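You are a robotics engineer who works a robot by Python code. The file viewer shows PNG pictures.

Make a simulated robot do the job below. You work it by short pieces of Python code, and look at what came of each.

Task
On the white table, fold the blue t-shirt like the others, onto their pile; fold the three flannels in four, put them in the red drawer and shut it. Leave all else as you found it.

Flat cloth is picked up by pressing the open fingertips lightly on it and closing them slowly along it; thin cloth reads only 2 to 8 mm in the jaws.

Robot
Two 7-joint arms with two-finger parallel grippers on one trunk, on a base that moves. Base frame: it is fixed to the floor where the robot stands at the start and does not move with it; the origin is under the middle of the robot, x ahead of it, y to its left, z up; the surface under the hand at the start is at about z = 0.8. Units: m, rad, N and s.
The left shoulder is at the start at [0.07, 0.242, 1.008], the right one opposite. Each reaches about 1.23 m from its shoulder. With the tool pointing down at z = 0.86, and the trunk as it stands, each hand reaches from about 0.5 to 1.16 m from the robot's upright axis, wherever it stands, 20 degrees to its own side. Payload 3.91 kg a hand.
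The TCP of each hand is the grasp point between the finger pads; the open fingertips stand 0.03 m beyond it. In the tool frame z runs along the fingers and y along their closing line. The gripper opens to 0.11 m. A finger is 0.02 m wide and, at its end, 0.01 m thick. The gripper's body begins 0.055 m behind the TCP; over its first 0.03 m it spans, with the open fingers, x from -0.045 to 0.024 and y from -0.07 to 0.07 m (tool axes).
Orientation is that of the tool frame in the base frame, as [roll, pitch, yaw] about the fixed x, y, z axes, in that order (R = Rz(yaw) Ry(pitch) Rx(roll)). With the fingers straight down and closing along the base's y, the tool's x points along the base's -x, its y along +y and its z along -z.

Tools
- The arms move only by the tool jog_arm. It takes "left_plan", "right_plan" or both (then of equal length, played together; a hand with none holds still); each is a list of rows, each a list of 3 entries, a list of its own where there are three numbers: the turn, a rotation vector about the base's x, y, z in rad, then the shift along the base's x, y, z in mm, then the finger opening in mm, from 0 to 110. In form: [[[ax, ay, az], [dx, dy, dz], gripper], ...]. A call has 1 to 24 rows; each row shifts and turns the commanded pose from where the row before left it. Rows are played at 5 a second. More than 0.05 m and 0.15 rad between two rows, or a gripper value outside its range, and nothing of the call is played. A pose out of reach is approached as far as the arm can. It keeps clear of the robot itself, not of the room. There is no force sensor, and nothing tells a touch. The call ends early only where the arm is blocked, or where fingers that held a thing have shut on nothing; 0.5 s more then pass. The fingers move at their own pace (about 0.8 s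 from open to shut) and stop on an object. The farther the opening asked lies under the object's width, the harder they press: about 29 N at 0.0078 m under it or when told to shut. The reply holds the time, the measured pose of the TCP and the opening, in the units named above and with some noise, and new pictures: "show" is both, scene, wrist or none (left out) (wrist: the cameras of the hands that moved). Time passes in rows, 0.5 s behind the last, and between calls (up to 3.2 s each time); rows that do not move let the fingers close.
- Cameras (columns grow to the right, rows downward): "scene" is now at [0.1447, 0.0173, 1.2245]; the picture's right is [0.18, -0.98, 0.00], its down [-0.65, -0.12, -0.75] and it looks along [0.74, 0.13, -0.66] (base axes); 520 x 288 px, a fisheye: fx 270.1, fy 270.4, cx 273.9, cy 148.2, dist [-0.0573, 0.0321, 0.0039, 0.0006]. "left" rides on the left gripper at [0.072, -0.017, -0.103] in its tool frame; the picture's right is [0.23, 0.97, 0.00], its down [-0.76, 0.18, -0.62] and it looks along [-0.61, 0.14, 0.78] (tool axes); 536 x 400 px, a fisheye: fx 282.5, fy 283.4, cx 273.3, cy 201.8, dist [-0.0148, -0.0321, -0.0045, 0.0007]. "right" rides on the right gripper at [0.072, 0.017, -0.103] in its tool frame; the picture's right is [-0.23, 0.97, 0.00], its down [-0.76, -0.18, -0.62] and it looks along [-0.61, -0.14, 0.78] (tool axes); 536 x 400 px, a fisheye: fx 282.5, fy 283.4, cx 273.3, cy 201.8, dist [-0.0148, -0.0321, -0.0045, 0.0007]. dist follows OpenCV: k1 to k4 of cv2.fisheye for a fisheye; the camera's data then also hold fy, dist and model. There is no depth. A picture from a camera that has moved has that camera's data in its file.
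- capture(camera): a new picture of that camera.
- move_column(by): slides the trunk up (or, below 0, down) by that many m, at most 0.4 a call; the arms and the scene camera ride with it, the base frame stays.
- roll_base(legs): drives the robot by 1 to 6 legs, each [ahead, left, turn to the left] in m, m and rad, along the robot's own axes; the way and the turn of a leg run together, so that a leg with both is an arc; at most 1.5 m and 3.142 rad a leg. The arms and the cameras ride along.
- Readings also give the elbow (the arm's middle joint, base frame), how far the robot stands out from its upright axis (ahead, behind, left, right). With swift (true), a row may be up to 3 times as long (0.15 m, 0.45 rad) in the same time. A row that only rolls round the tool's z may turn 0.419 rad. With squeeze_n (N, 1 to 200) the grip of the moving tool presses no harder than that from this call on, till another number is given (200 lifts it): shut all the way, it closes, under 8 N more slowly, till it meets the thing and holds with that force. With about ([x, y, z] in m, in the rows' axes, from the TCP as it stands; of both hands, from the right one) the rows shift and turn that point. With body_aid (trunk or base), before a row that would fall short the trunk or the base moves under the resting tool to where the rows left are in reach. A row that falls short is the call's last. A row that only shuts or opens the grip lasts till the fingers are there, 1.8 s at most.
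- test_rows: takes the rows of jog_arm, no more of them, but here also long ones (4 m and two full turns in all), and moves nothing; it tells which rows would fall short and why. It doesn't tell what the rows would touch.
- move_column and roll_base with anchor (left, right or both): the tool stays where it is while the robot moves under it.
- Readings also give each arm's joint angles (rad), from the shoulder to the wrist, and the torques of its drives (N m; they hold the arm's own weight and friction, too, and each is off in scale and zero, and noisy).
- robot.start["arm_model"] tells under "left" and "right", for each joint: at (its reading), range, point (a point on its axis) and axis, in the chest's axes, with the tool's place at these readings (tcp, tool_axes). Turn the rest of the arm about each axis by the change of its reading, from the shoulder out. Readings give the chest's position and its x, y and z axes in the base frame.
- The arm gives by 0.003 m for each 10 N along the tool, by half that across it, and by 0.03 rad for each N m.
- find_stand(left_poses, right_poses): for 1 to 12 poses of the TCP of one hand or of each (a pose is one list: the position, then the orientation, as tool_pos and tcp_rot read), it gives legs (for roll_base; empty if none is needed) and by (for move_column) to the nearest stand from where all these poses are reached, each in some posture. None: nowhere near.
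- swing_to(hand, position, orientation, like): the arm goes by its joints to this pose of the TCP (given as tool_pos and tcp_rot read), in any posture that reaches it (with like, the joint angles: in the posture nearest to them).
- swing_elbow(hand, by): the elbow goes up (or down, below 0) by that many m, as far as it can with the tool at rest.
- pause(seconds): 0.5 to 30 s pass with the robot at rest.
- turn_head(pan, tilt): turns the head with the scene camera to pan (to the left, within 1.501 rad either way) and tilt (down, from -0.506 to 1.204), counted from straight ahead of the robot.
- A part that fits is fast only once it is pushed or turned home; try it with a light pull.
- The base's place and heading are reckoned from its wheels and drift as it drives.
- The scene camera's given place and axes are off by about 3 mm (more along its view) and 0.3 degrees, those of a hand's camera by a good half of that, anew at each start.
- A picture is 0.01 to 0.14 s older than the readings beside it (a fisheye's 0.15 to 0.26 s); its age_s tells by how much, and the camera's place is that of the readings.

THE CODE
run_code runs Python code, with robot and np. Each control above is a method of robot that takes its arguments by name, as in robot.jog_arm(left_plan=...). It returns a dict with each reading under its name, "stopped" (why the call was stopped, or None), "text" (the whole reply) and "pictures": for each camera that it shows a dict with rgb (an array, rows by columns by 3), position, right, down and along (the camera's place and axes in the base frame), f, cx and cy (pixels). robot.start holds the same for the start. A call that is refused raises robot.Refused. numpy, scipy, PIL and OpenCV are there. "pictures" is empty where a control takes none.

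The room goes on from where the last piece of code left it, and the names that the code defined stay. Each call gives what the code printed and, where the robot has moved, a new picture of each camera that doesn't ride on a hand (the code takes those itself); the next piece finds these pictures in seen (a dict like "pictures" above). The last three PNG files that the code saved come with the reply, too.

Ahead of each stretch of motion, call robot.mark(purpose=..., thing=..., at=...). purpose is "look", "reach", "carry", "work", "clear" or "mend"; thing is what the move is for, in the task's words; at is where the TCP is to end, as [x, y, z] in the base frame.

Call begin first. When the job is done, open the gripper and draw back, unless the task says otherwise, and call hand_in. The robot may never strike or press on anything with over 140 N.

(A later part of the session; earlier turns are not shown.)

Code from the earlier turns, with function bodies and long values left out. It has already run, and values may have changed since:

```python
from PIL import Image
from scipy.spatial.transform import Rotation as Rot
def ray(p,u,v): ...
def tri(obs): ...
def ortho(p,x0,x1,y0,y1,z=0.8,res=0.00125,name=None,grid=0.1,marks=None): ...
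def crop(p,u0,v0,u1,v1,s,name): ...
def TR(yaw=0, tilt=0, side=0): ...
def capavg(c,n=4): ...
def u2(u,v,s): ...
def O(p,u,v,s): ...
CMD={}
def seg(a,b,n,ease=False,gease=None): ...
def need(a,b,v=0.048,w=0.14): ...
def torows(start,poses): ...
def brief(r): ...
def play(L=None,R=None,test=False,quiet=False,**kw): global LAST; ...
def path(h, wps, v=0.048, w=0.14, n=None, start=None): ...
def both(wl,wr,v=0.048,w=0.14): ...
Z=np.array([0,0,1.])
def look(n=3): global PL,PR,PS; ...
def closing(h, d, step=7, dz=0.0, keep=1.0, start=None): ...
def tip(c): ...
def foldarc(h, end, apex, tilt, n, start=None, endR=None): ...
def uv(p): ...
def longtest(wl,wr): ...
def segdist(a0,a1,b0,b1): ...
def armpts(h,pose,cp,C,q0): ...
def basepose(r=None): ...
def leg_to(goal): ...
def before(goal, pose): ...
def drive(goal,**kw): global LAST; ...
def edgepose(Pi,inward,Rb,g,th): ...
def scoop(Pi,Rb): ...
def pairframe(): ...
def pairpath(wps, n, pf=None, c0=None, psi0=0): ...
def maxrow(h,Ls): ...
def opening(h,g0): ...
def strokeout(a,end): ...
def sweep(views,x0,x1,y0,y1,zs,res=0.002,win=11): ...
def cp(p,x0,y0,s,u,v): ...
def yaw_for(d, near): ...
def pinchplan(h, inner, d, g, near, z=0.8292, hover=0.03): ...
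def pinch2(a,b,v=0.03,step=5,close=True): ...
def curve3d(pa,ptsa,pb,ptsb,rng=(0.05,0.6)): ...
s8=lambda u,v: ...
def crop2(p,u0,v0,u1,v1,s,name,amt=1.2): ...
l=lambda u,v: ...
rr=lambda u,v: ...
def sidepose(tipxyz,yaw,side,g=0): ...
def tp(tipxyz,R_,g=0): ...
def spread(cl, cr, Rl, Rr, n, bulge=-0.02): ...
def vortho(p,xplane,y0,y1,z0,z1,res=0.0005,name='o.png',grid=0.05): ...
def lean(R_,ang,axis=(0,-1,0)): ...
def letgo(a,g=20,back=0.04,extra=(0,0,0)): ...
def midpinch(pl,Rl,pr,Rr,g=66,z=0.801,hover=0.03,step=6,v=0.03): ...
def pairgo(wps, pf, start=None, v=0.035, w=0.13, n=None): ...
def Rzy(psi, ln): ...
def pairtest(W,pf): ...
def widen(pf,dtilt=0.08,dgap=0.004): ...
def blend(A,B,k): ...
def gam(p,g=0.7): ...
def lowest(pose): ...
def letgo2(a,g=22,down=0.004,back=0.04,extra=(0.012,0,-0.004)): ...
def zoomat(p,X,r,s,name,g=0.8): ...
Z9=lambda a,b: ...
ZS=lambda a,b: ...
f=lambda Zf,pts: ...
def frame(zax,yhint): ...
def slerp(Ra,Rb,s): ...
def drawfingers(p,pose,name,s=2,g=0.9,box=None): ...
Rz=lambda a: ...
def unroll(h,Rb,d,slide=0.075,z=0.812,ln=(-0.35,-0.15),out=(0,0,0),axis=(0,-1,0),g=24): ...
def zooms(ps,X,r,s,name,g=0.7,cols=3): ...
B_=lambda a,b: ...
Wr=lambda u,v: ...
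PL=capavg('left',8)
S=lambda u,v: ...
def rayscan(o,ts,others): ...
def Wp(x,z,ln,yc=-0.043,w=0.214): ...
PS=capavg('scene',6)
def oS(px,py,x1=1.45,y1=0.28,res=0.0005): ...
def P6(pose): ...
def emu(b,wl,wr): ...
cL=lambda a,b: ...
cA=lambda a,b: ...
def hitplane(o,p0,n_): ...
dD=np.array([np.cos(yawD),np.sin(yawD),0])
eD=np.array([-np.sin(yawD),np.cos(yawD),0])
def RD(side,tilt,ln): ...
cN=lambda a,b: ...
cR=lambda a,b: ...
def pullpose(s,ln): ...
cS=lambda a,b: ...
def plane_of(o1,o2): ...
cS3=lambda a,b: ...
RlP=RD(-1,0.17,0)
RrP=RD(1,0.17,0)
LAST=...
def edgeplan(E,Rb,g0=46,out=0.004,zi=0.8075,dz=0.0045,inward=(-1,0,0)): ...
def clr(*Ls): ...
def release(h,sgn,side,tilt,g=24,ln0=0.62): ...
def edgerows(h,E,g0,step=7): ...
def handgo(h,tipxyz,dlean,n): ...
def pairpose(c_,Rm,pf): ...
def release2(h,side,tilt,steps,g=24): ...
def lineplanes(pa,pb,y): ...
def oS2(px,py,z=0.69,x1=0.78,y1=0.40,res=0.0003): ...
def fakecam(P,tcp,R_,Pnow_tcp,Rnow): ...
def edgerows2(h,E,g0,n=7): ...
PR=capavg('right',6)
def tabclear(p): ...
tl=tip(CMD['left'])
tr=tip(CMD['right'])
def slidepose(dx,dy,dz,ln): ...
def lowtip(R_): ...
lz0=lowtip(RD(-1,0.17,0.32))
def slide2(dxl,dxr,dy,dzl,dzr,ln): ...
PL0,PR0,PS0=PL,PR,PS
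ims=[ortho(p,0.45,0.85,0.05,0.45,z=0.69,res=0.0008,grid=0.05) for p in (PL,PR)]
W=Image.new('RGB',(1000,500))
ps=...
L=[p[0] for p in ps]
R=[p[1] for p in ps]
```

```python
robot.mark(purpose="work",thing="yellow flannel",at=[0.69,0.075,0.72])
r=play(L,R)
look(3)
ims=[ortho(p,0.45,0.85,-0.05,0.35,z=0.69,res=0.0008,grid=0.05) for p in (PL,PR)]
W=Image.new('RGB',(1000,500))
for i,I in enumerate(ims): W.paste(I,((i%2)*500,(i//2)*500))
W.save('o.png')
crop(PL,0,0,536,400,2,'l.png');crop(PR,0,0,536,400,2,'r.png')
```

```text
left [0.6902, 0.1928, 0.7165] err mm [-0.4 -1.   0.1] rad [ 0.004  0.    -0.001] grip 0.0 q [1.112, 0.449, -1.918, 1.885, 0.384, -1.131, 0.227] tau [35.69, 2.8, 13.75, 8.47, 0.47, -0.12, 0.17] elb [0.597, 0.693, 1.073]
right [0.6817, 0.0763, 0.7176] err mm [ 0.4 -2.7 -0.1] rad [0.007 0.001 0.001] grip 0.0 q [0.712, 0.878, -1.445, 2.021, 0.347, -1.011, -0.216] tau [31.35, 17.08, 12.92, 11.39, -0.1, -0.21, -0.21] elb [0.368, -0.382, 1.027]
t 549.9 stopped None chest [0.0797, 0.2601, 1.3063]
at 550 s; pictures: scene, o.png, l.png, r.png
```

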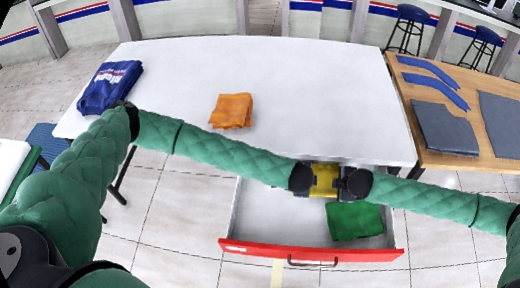

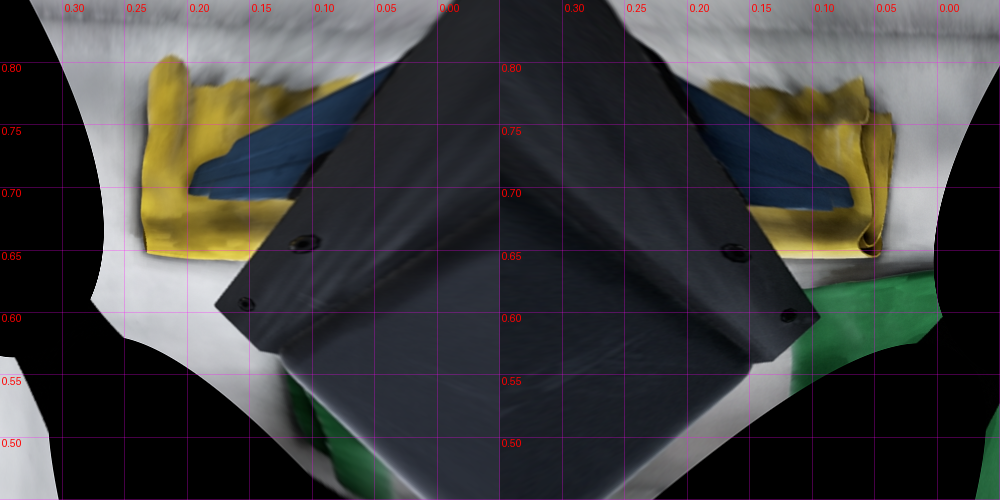

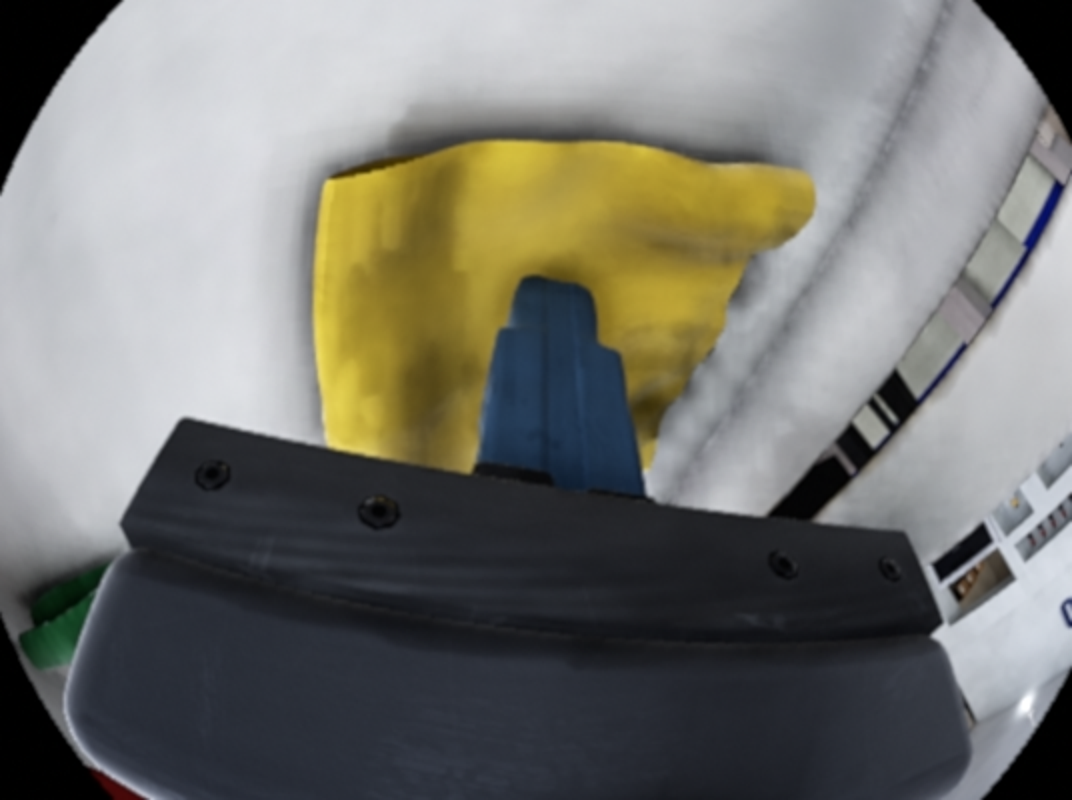

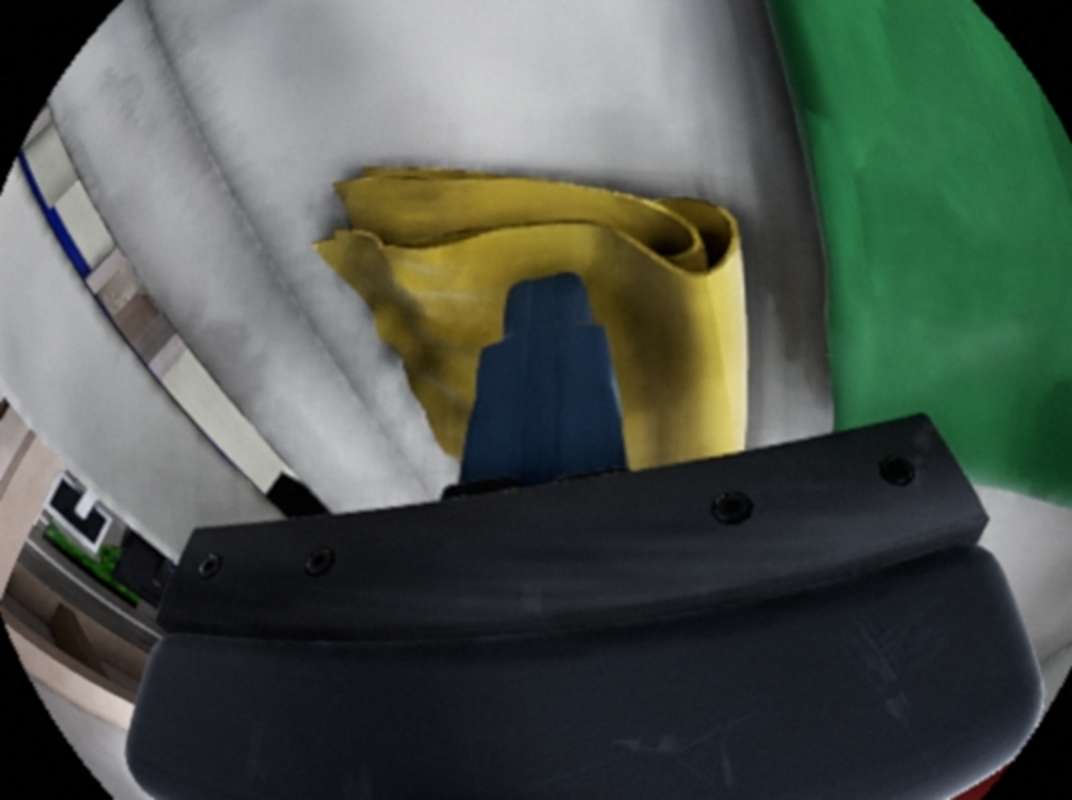

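```python
PS=capavg('scene',6)
ortho(PS,0.76,1.08,0.31,0.63,z=0.809,res=0.0004,name='o.png',grid=0.02)
for nm,R_ in [('RlP',RlP),('RrP',RrP)]: print(nm,R_.round(3))
print(TR(-np.pi/2,0.17).round(3))
```

```text
RlP [[ 0.034  0.999 -0.006]
 [ 0.985 -0.035 -0.169]
 [-0.169  0.    -0.986]]
RrP [[-0.034 -0.999  0.006]
 [-0.985  0.035  0.169]
 [-0.169  0.    -0.986]]
[[-0.     1.     0.   ]
 [ 0.986  0.    -0.169]
 [-0.169  0.    -0.986]]
at 550 s; pictures: o.png
```

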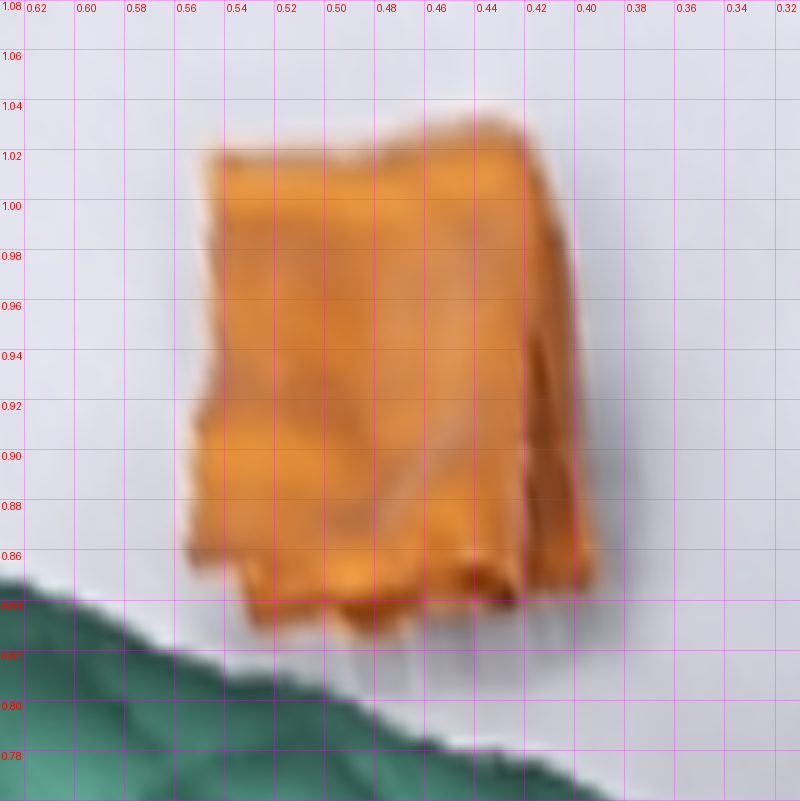

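```python
yawO=0.03
RlO=Rot.from_euler('z',yawO).as_matrix()@TR(-np.pi/2,0.2); RrO=Rot.from_euler('z',yawO).as_matrix()@TR(np.pi/2,0.2)
inw=(-np.cos(yawO),-np.sin(yawO),0)
gL,gR=37,47
EL=edgeplan([1.009,0.517],RlO,g0=gL,out=0.005,zi=0.8075,inward=inw); ER=edgeplan([1.015,0.440],RrO,g0=gR,out=0.005,zi=0.8075,inward=inw)
a,b=tip(CMD['left']),tip(CMD['right'])
wl=[tp(a+[-0.003,0,0.02],RD(-1,0.17,0.5),0),tp(a+[-0.022,0.005,0.075],RD(-1,0.18,0.42),0),tp(a+[-0.022,0.03,0.16],RD(-1,0.19,0.3),8),tp([0.80,0.36,0.90],RD(-1,0.2,0.1),25),EL(gL,0.075),EL(gL,0.05)]
wr=[tp(b+[-0.003,0,0.02],RD(1,0.17,0.5),0),tp(b+[-0.018,0.005,0.075],RD(1,0.18,0.42),0),tp(b+[-0.016,0.03,0.16],RD(1,0.19,0.3),8),tp([0.80,0.265,0.90],RD(1,0.2,0.1),30),ER(gR,0.075),ER(gR,0.05)]
L,R=both(wl,wr)
print(len(L),clr(L,R),maxrow('left',L),maxrow('right',R))
print([round(float(tip(l)[1]-tip(r_)[1]),3) for l,r_ in zip(L,R)])
print([tip(l).round(3).tolist() for l in L])
t=play(L,R,test=True)
```

```text
16 [0.031 0.132 0.082 0.033] (np.float64(45.3), np.float64(0.055)) (np.float64(46.3), np.float64(0.057))
[0.105, 0.104, 0.104, 0.103, 0.101, 0.099, 0.097, 0.096, 0.094, 0.091, 0.088, 0.086, 0.083, 0.08, 0.078, 0.077]
[[0.699, 0.189, 0.72], [0.689, 0.192, 0.752], [0.683, 0.2, 0.788], [0.684, 0.212, 0.826], [0.695, 0.232, 0.854], [0.72, 0.263, 0.866], [0.747, 0.296, 0.878], [0.774, 0.329, 0.889], [0.803, 0.361, 0.898], [0.836, 0.389, 0.896], [0.87, 0.416, 0.893], [0.903, 0.442, 0.889], [0.934, 0.467, 0.886], [0.964, 0.491, 0.883], [0.987, 0.51, 0.876], [0.995, 0.517, 0.855]]
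every row is in reach
at 550 s; pictures: scene
```

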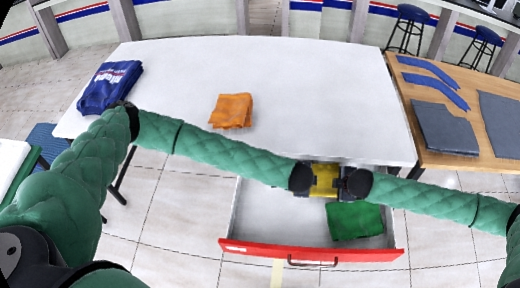

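```python
robot.mark(purpose="reach",thing="orange flannel",at=[1.0,0.478,0.83])
r=play(L,R)
look(3)
```

```text
left [0.999, 0.5226, 0.883] err mm [ 0.2 -0.1 -1.4] rad [-0.002 -0.004 -0.002] grip 0.037 q [1.375, 0.679, -1.684, 1.236, 1.737, -1.272, -0.993] tau [49.36, 6.58, 17.58, 1.94, 0.78, -0.23, 0.06] elb [0.591, 0.801, 1.218]
right [0.9999, 0.4328, 0.8831] err mm [ 0.5 -0.8 -1.4] rad [ 0.004 -0.003 -0.   ] grip 0.047 q [1.196, -0.026, -1.299, 0.862, 1.311, -1.44, -0.796] tau [63.1, -6.41, 11.91, 9.23, 0.16, -0.15, -0.02] elb [0.639, 0.052, 1.119]
t 554.2 stopped None chest [0.0856, 0.2666, 1.3072]
at 554 s; pictures: scene, l.png, r.png, s.png
```

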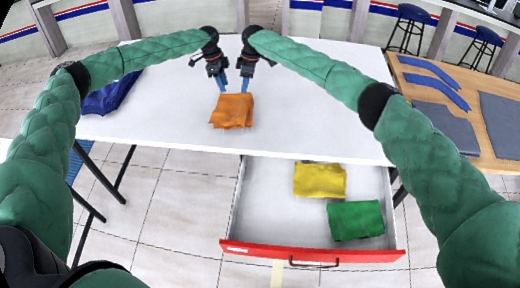

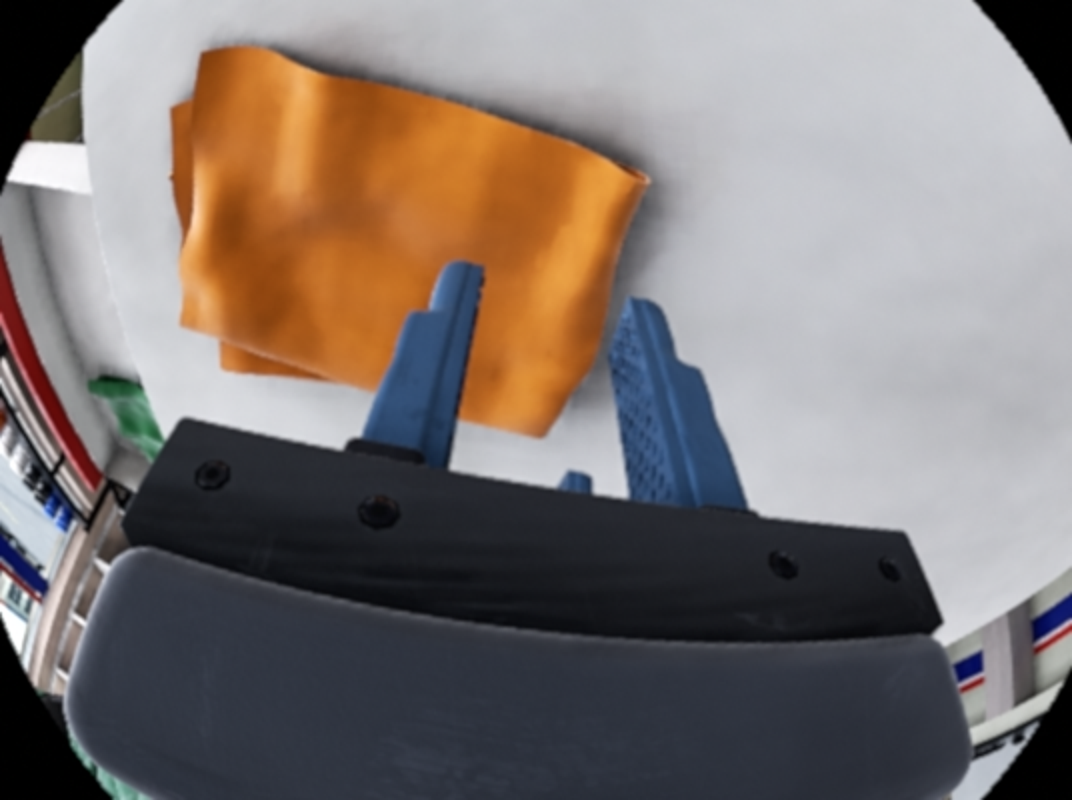

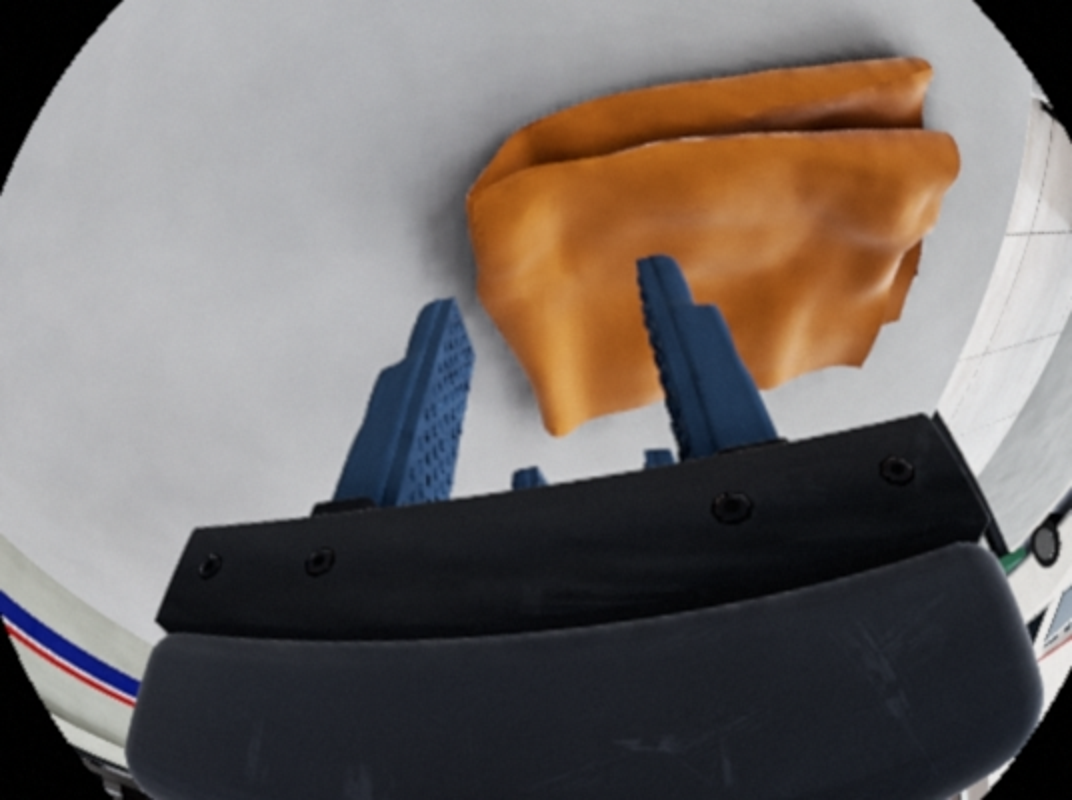

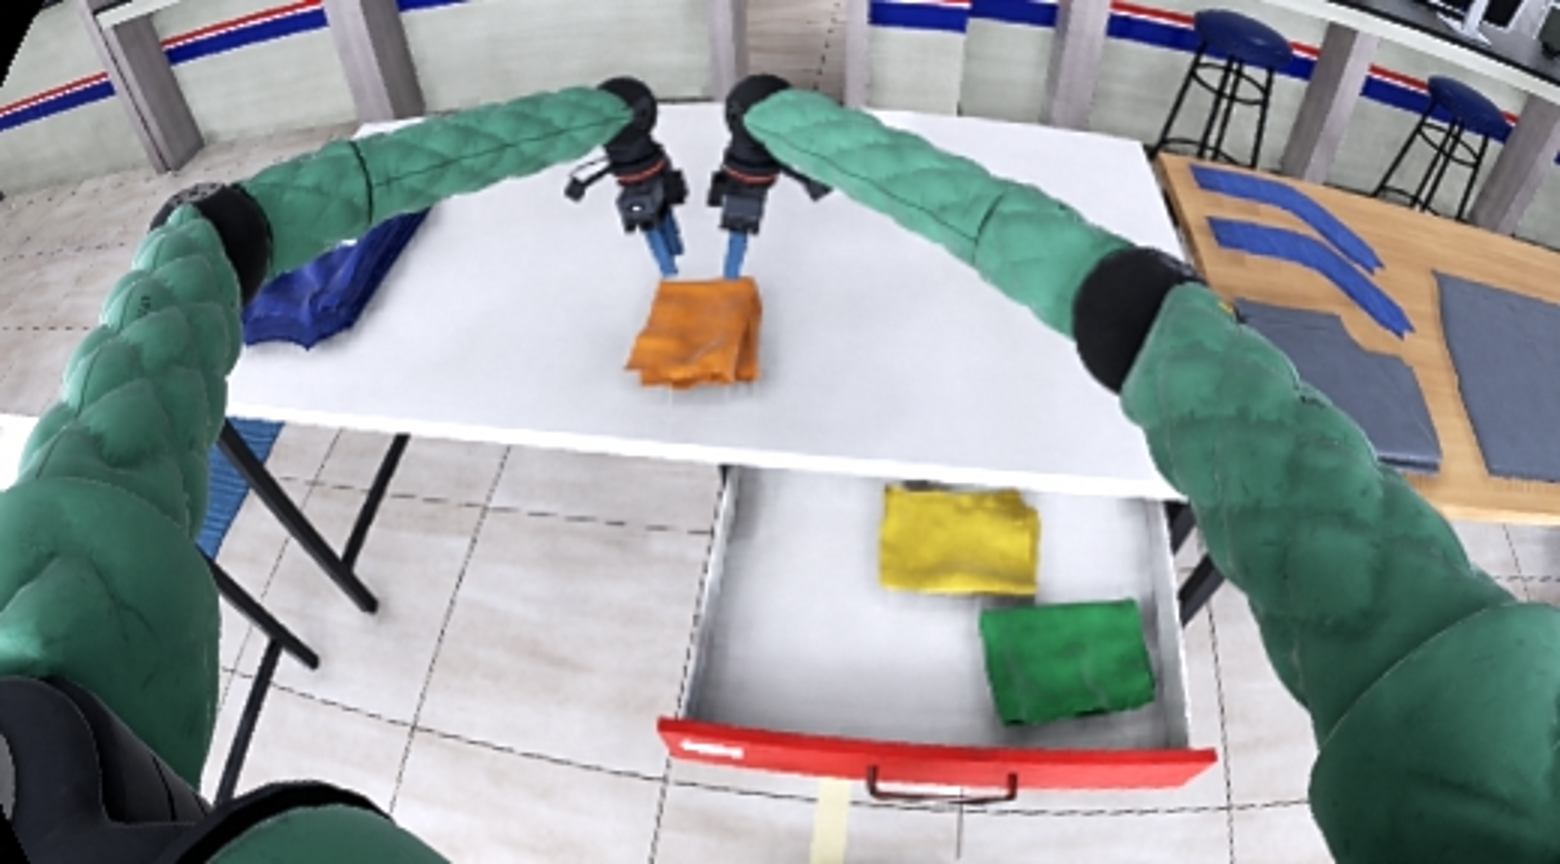

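```python
mk=[]
for E,g in [(EL,gL),(ER,gR)]:
    p=E(g); t_=tip(p); mk+= [t_+p[1][:,1]*g/2000,t_-p[1][:,1]*g/2000]
print(np.round(mk,4))
ims=[ortho(p,0.79,1.07,0.35,0.6,z=0.811,res=0.0004,grid=0.02,marks=mk) for p in (PL,PR)]
W=Image.new('RGB',(1250,700))
for i,I in enumerate(ims): W.paste(I,(i*625,0))
W.save('o.png')
print(tri(O(PL,648,180,2),O(PR,557,434,2)))
print(tri(O(PL,543,436,2),O(PR,469,195,2)))
print(tri(O(PL,203,52,2),O(PR,862,366,2)))
print(tri(O(PL,183,325,2),O(PR,955,140,2)))
print(tri(O(PL,221,370,2),O(PR,930,63,2)))
print(tri(O(PL,172,108,2),O(PR,900,320,2)))
```

```text
[[1.0137 0.5171 0.803 ]
 [0.977  0.516  0.8075]
 [0.973  0.4387 0.8075]
 [1.0198 0.4401 0.803 ]]
Traceback (most recent call last):
  File "code263", line 9, in <module>
    print(tri(O(PL,648,180,2),O(PR,557,434,2)))
          ~~~^^^^^^^^^^^^^^^^^^^^^^^^^^^^^^^^^
TypeError: tri() takes 1 positional argument but 2 were given
at 554 s; pictures: o.png
```

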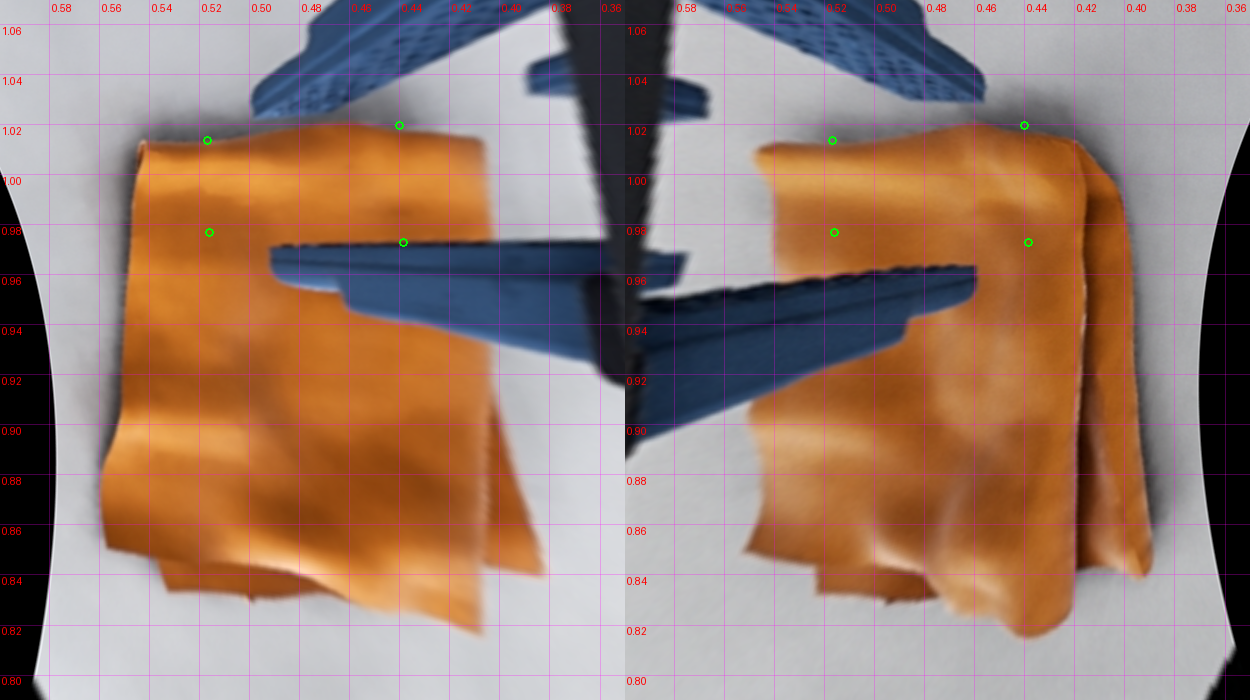

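```python
EL=edgeplan([1.012,0.516],RlO,g0=gL,out=0.005,zi=0.8080,inward=inw); ER=edgeplan([1.018,0.441],RrO,g0=gR,out=0.005,zi=0.8085,inward=inw)
L=edgerows2('left',EL,gL,n=6); R=edgerows2('right',ER,gR,n=6)
print([x[2] for x in L],[x[2] for x in R],maxrow('left',L),maxrow('right',R))
print([lowest(x) for x in L[3:]],[lowest(x) for x in R[3:]])
t=play(L,R,test=True)
if 'every row' in t['text']:
    robot.mark(purpose="reach",thing="orange flannel",at=[0.995,0.478,0.833])
    r=play(L,R); look(3)
```

```text
[37.0, 37.0, 37, 37, np.float64(32.833333333333336), np.float64(28.666666666666664), np.float64(24.5), np.float64(20.333333333333332), np.float64(16.166666666666664), np.float64(12.0), 0] [47.0, 47.0, 47, 47, np.float64(41.166666666666664), np.float64(35.333333333333336), np.float64(29.5), np.float64(23.666666666666668), np.float64(17.833333333333336), np.float64(12.0), 0] (np.float64(16.0), np.float64(0.071)) (np.float64(16.0), np.float64(0.098))
[(np.float64(0.8752), np.float64(0.8003)), (np.float64(0.874), np.float64(0.8002)), (np.float64(0.8723), np.float64(0.8)), (np.float64(0.8701), np.float64(0.7997)), (np.float64(0.8668), np.float64(0.7993)), (np.float64(0.8617), np.float64(0.7988)), (np.float64(0.8552), np.float64(0.7983)), (np.float64(0.8552), np.float64(0.8004))] [(np.float64(0.8777), np.float64(0.8011)), (np.float64(0.8767), np.float64(0.8009)), (np.float64(0.8752), np.float64(0.8008)), (np.float64(0.8732), np.float64(0.8005)), (np.float64(0.87), np.float64(0.8001)), (np.float64(0.8646), np.float64(0.7996)), (np.float64(0.8557), np.float64(0.7988)), (np.float64(0.8557), np.float64(0.8009))]
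every row is in reach
left [0.9958, 0.5217, 0.8328] err mm [-0.3  0.2 -0.5] rad [-0.001 -0.001 -0.001] grip 0.0022 q [1.312, 0.569, -1.681, 1.011, 1.857, -1.452, -1.089] tau [49.03, 6.15, 13.74, 1.26, 0.63, 0.07, 0.06] elb [0.613, 0.749, 1.182]
right [0.9941, 0.434, 0.8345] err mm [ 1.6 -0.3  0.7] rad [-0.005  0.005  0.003] grip 0.0104 q [1.192, -0.208, -1.237, 0.435, 1.396, -1.588, -1.0] tau [56.65, -9.73, 5.4, 9.38, 0.65, -0.87, -0.16] elb [0.626, 0.1489, 1.125]
t 557.6 stopped None chest [0.0849, 0.2666, 1.3064]
at 558 s; pictures: scene, l.png, r.png, s.png
```

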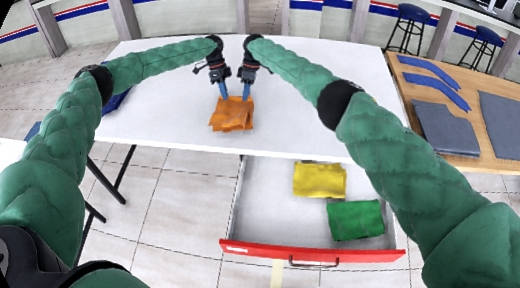

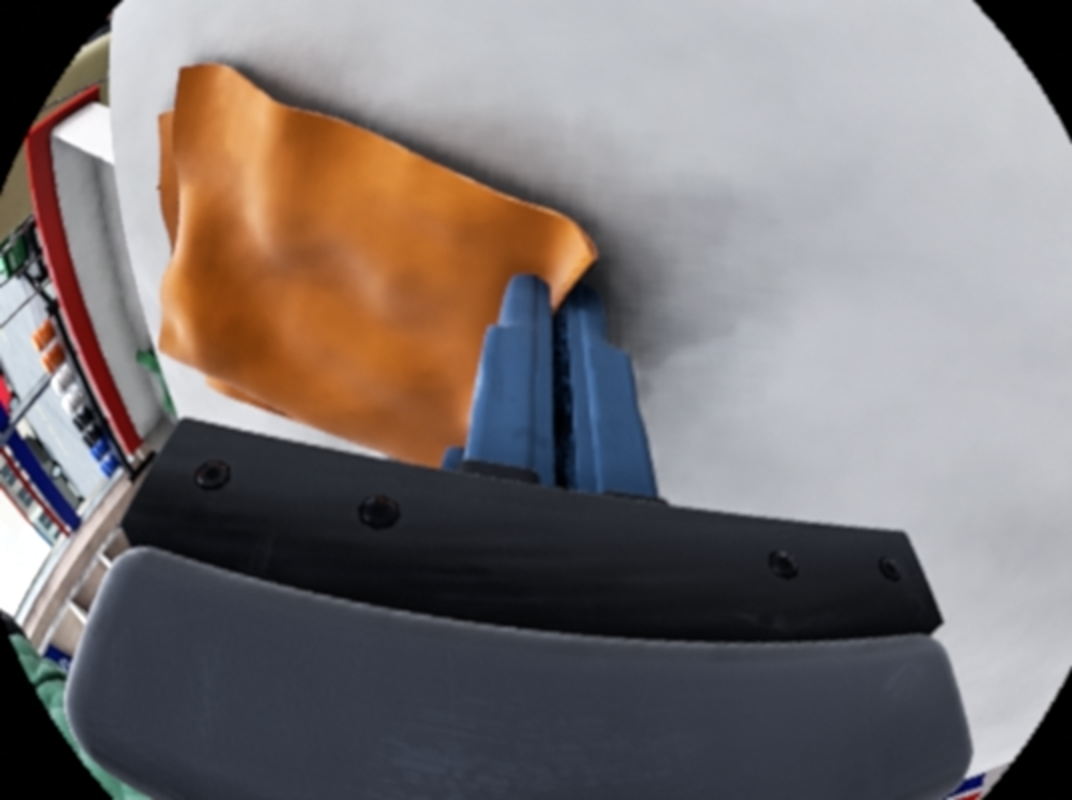

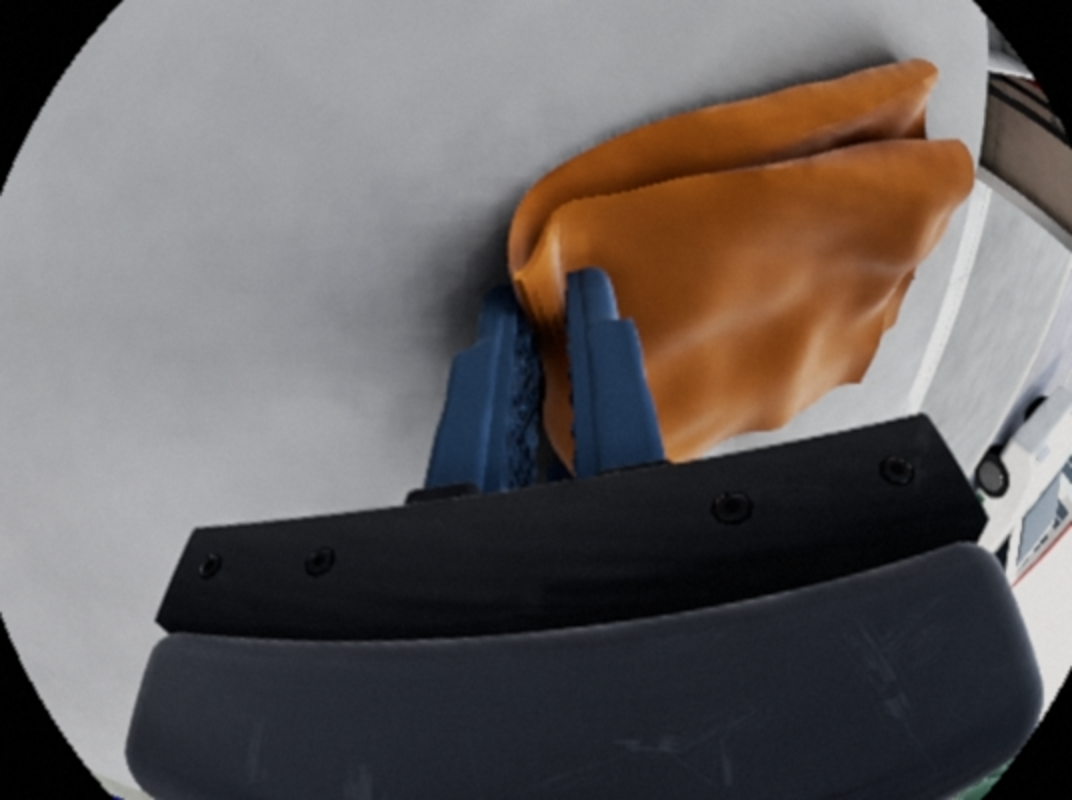

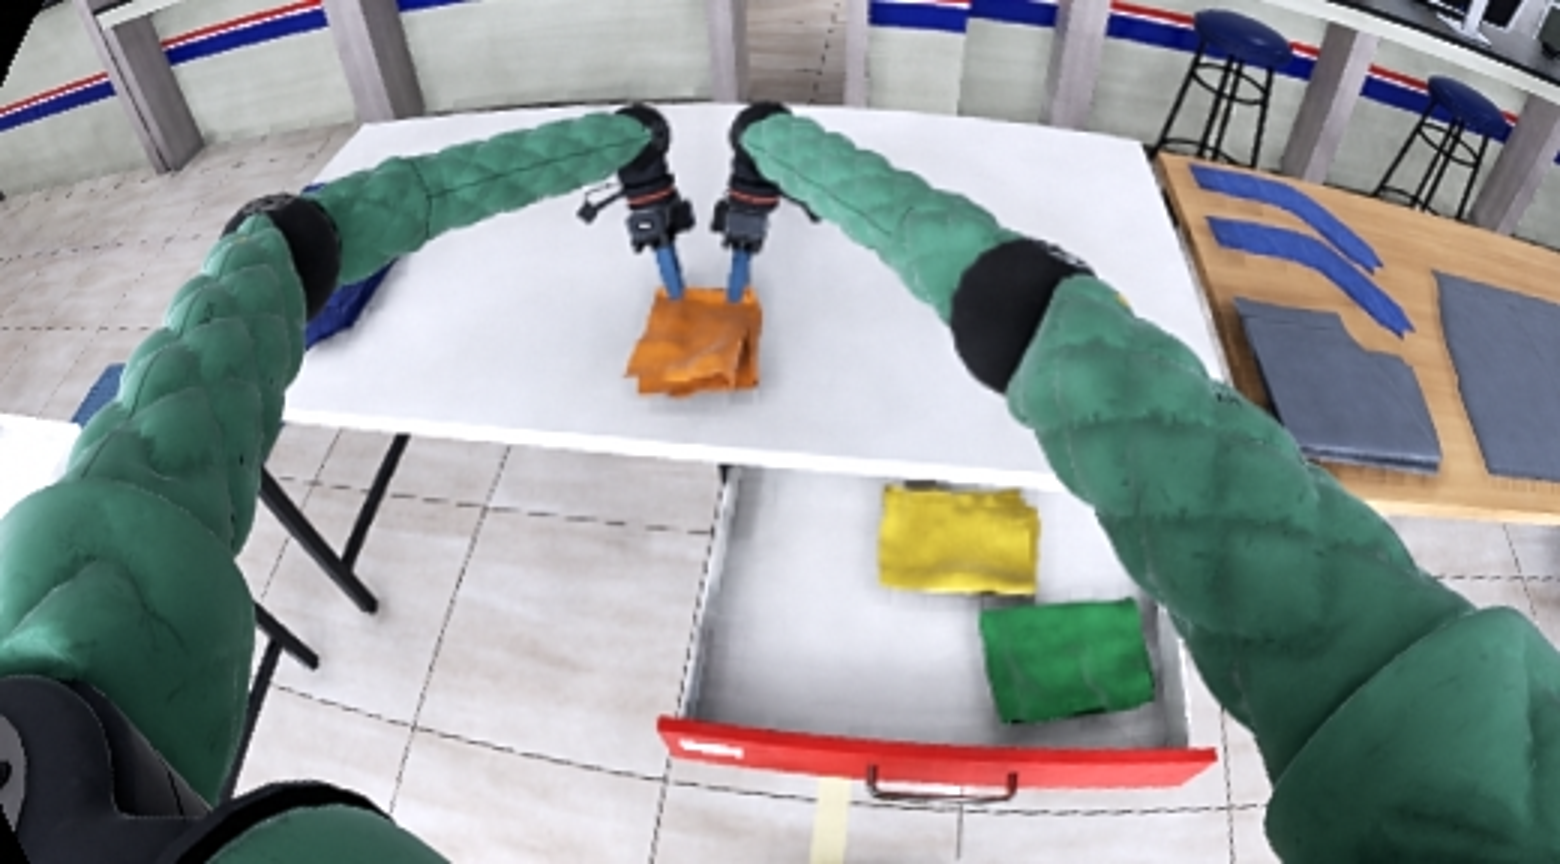

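```python
PF=pairframe(); c0=PF[0]; print(c0)
robot.mark(purpose="carry",thing="orange flannel",at=[0.60,0.325,0.74])
W=[(c0+[-0.002,0,0.02],Rzy(0,0.0)),(c0+[-0.012,0,0.06],Rzy(0,0.05))]
L,R,end=pairgo(W,PF,v=0.018)
print(len(L),maxrow('left',L))
t=play(L,R,test=True)
if 'every row' in t['text']:
    r=play(L,R); look(3)
```

```text
[0.98411206 0.47757308 0.806     ]
4 (np.float64(16.6), np.float64(0.021))
every row is in reach
left [0.9863, 0.5218, 0.891] err mm [ 0.8  0.3 -1.7] rad [0.001 0.001 0.001] grip 0.0022 q [1.372, 0.606, -1.679, 1.086, 1.897, -1.534, -1.033] tau [51.14, 6.63, 16.24, 1.44, 0.77, -0.42, 0.08] elb [0.611, 0.767, 1.212]
right [0.9824, 0.4332, 0.8927] err mm [ 0.6 -1.1 -0.7] rad [ 0.002 -0.     0.002] grip 0.01 q [1.215, -0.126, -1.243, 0.63, 1.468, -1.672, -0.874] tau [64.19, -6.67, 9.49, 10.43, 0.33, -0.37, -0.09] elb [0.638, 0.105, 1.134]
t 559.0 stopped None chest [0.086, 0.2667, 1.3069]
at 559 s; pictures: scene, l.png, r.png, s.png
```

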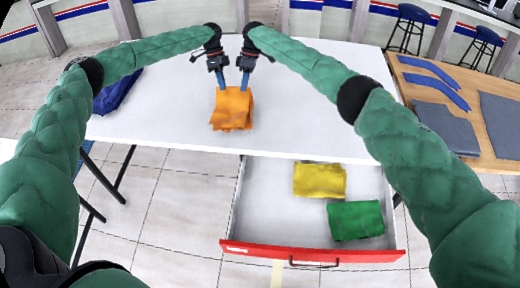

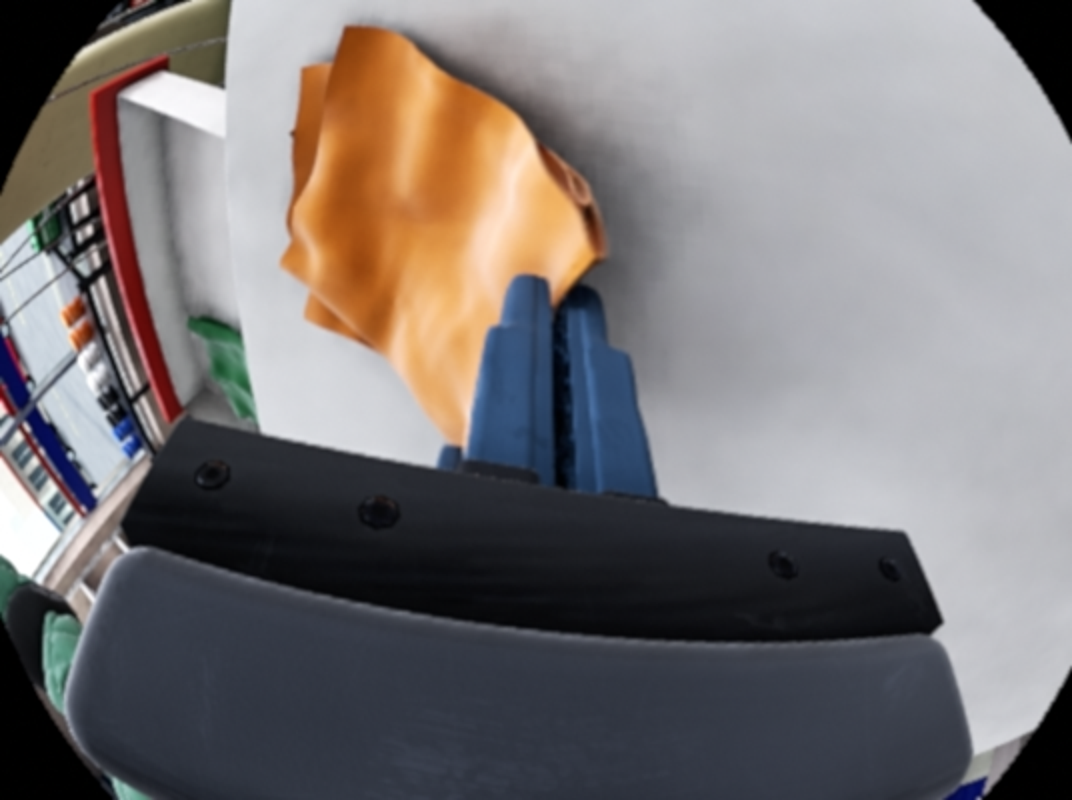

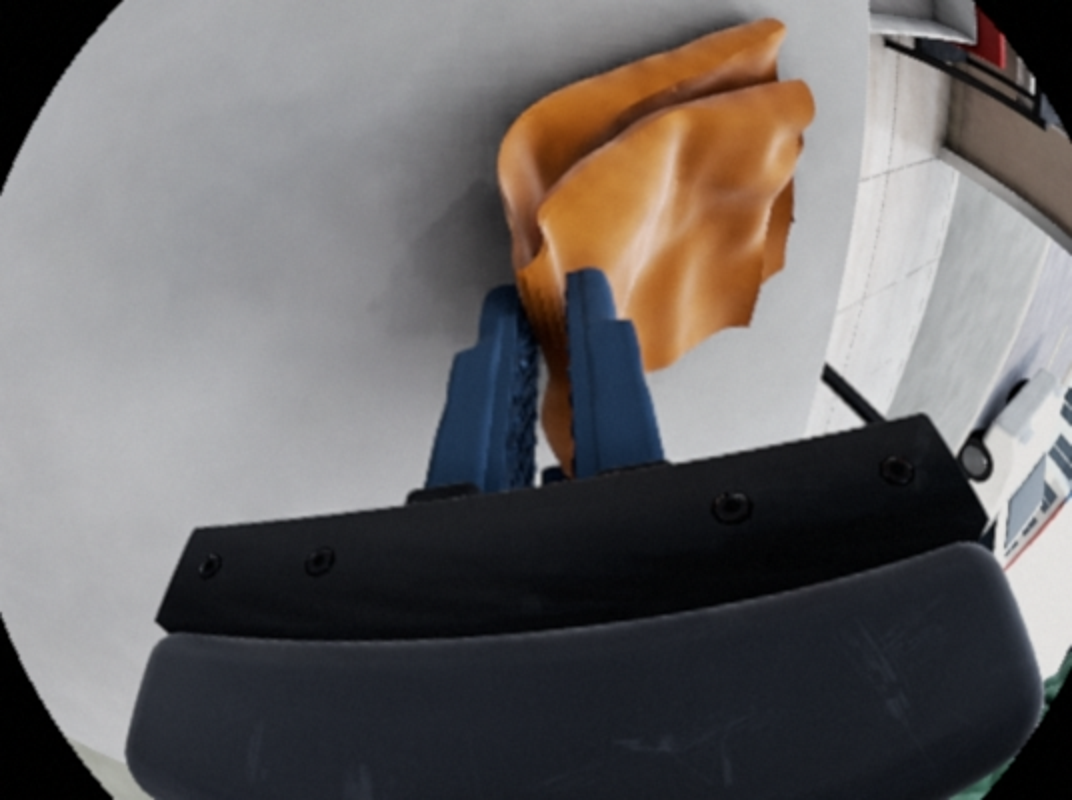

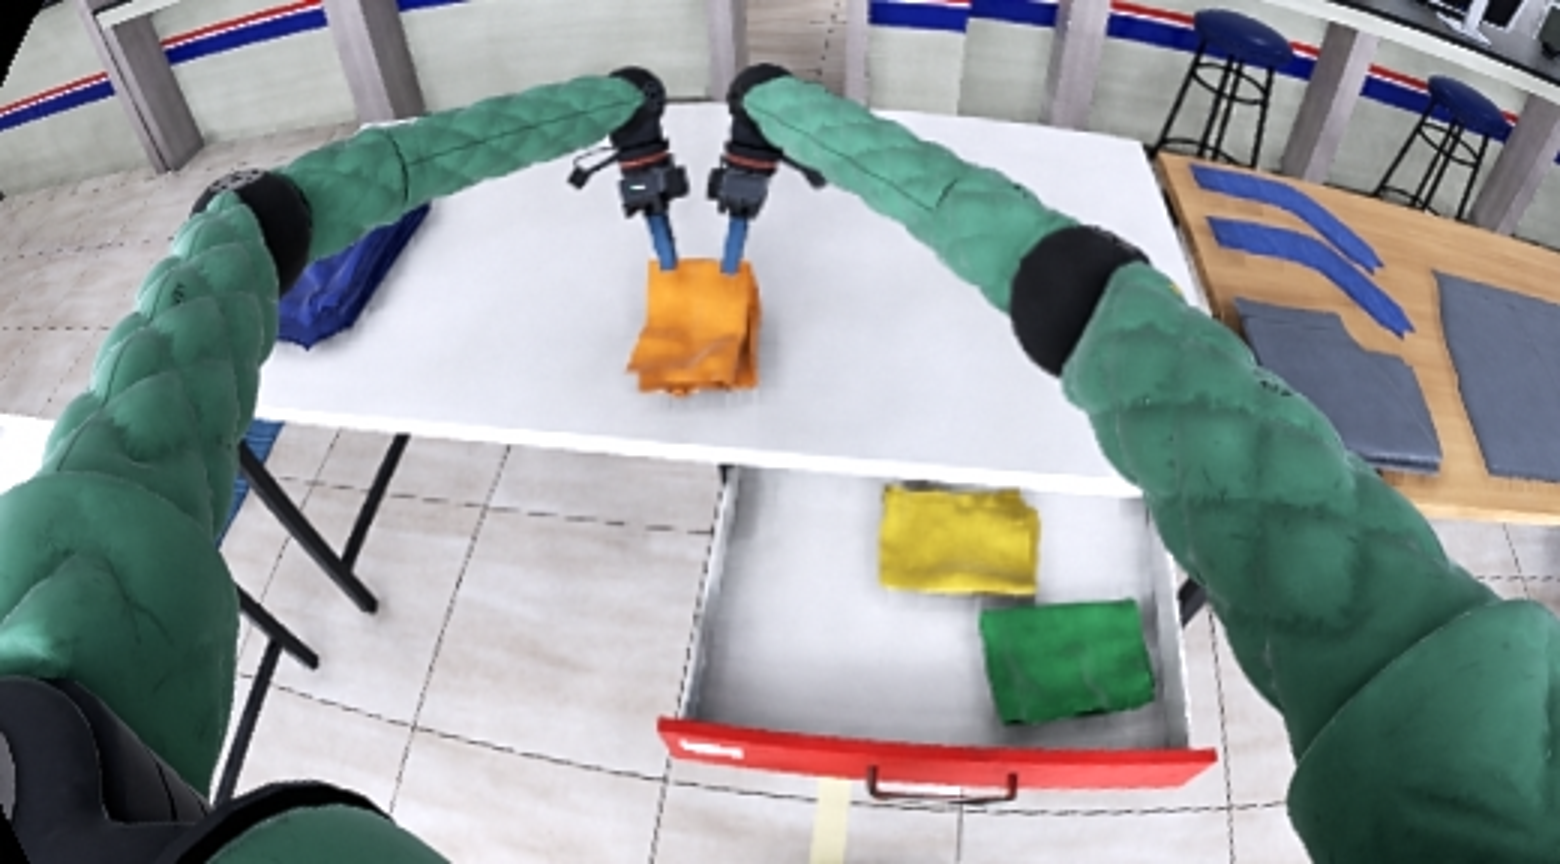

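```python
PLx=capavg('left',8)
crop(PLx,240,45,330,165,9,'z.png')
```

```text
at 559 s; pictures: z.png
```

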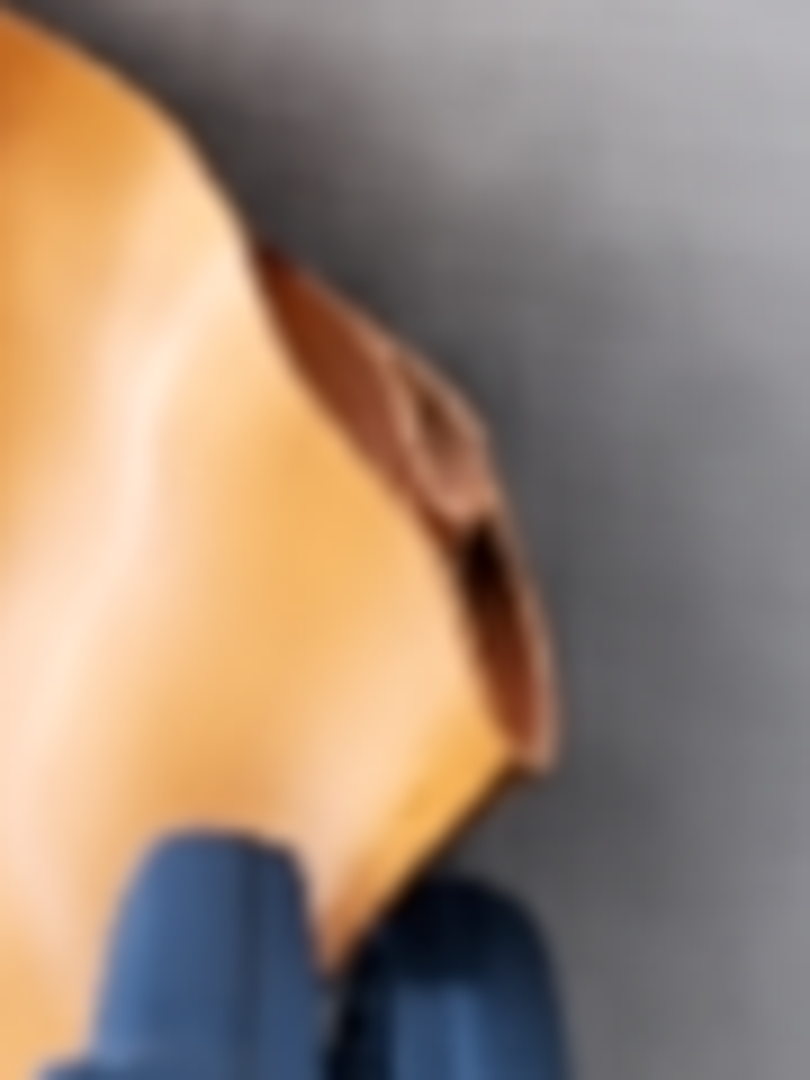

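```python
def hity(p,u,v,y):
    d=ray(p,u,v); t=(y-p['position'][1])/d[1]; return p['position']+t*d
for uv in [(298.9,130.6),(291.1,103.3),(268,72)]:
    print(uv,ray(PLx,*uv).round(3),[hity(PLx,*uv,y).round(3) for y in (0.535,0.54,0.545,0.55)])
print(PLx['position'],tip(CMD['left']))
PSx=capavg('scene',8)
crop(PSx,200,70,265,140,12,'z.png')
```

```text
(298.9, 130.6) [-0.14  -0.551 -0.823] [array([0.982, 0.535, 0.862]), array([0.983, 0.54 , 0.869]), array([0.984, 0.545, 0.877]), array([0.986, 0.55 , 0.884])]
(291.1, 103.3) [-0.206 -0.481 -0.852] [array([0.968, 0.535, 0.84 ]), array([0.97 , 0.54 , 0.849]), array([0.973, 0.545, 0.858]), array([0.975, 0.55 , 0.867])]
(268, 72) [-0.32  -0.407 -0.856] [array([0.94 , 0.535, 0.814]), array([0.944, 0.54 , 0.825]), array([0.948, 0.545, 0.835]), array([0.952, 0.55 , 0.846])]
[1.0015 0.6126 0.9776] [0.97409482 0.51522306 0.86565047]
at 559 s; pictures: z.png
```

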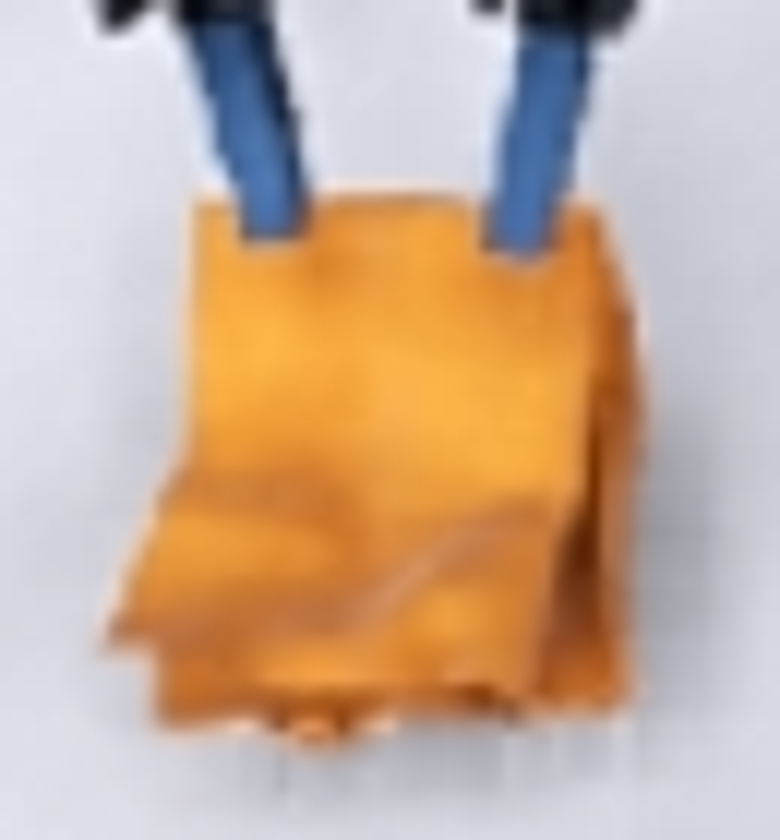

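```python
robot.mark(purpose="mend",thing="orange flannel",at=[0.985,0.516,0.85])
W=[(c0+[0.0,0,0.03],Rzy(0,0.02)),(c0+[0.007,0,0.004],Rzy(0,0.0))]
L,R,end2=pairgo(W,PF,start=end,v=0.02)
a=L[-1]; t0=tip(a); print(t0)
Rl2=lean(RlO,-0.15)
L+=[[a[0]+[0.002,0,0],a[1],14], tp(t0+[0.005,0,0.006],lean(RlO,-0.29),28), tp(t0+[0.002,0,0.02],lean(RlO,-0.2),42), tp(t0+[-0.006,0,0.034],lean(RlO,-0.1),54)]
R+=[R[-1]]*4
print(len(L),maxrow('left',L),[lowest(x) for x in L])
t=play(L,R,test=True)
if 'every row' in t['text']:
    r=play(L,R); look(4)
```

```text
[0.99310981 0.51522306 0.80975   ]
8 (np.float64(18.1), np.float64(0.1)) [(np.float64(0.8991), np.float64(0.8475)), (np.float64(0.8856), np.float64(0.8327)), (np.float64(0.8714), np.float64(0.8175)), (np.float64(0.8592), np.float64(0.8044)), (np.float64(0.8592), np.float64(0.802)), (np.float64(0.8713), np.float64(0.8071)), (np.float64(0.8931), np.float64(0.8217)), (np.float64(0.915), np.float64(0.8381))]
right hand would fall short: row 4 (row 4: the arm is stretched; short by 0.012 m and 0.0 rad; the last pose is in reach with the trunk moved by -0.05 m; with body_aid the robot looks for a place from which the rows are in reach)
at 559 s; pictures: scene
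```

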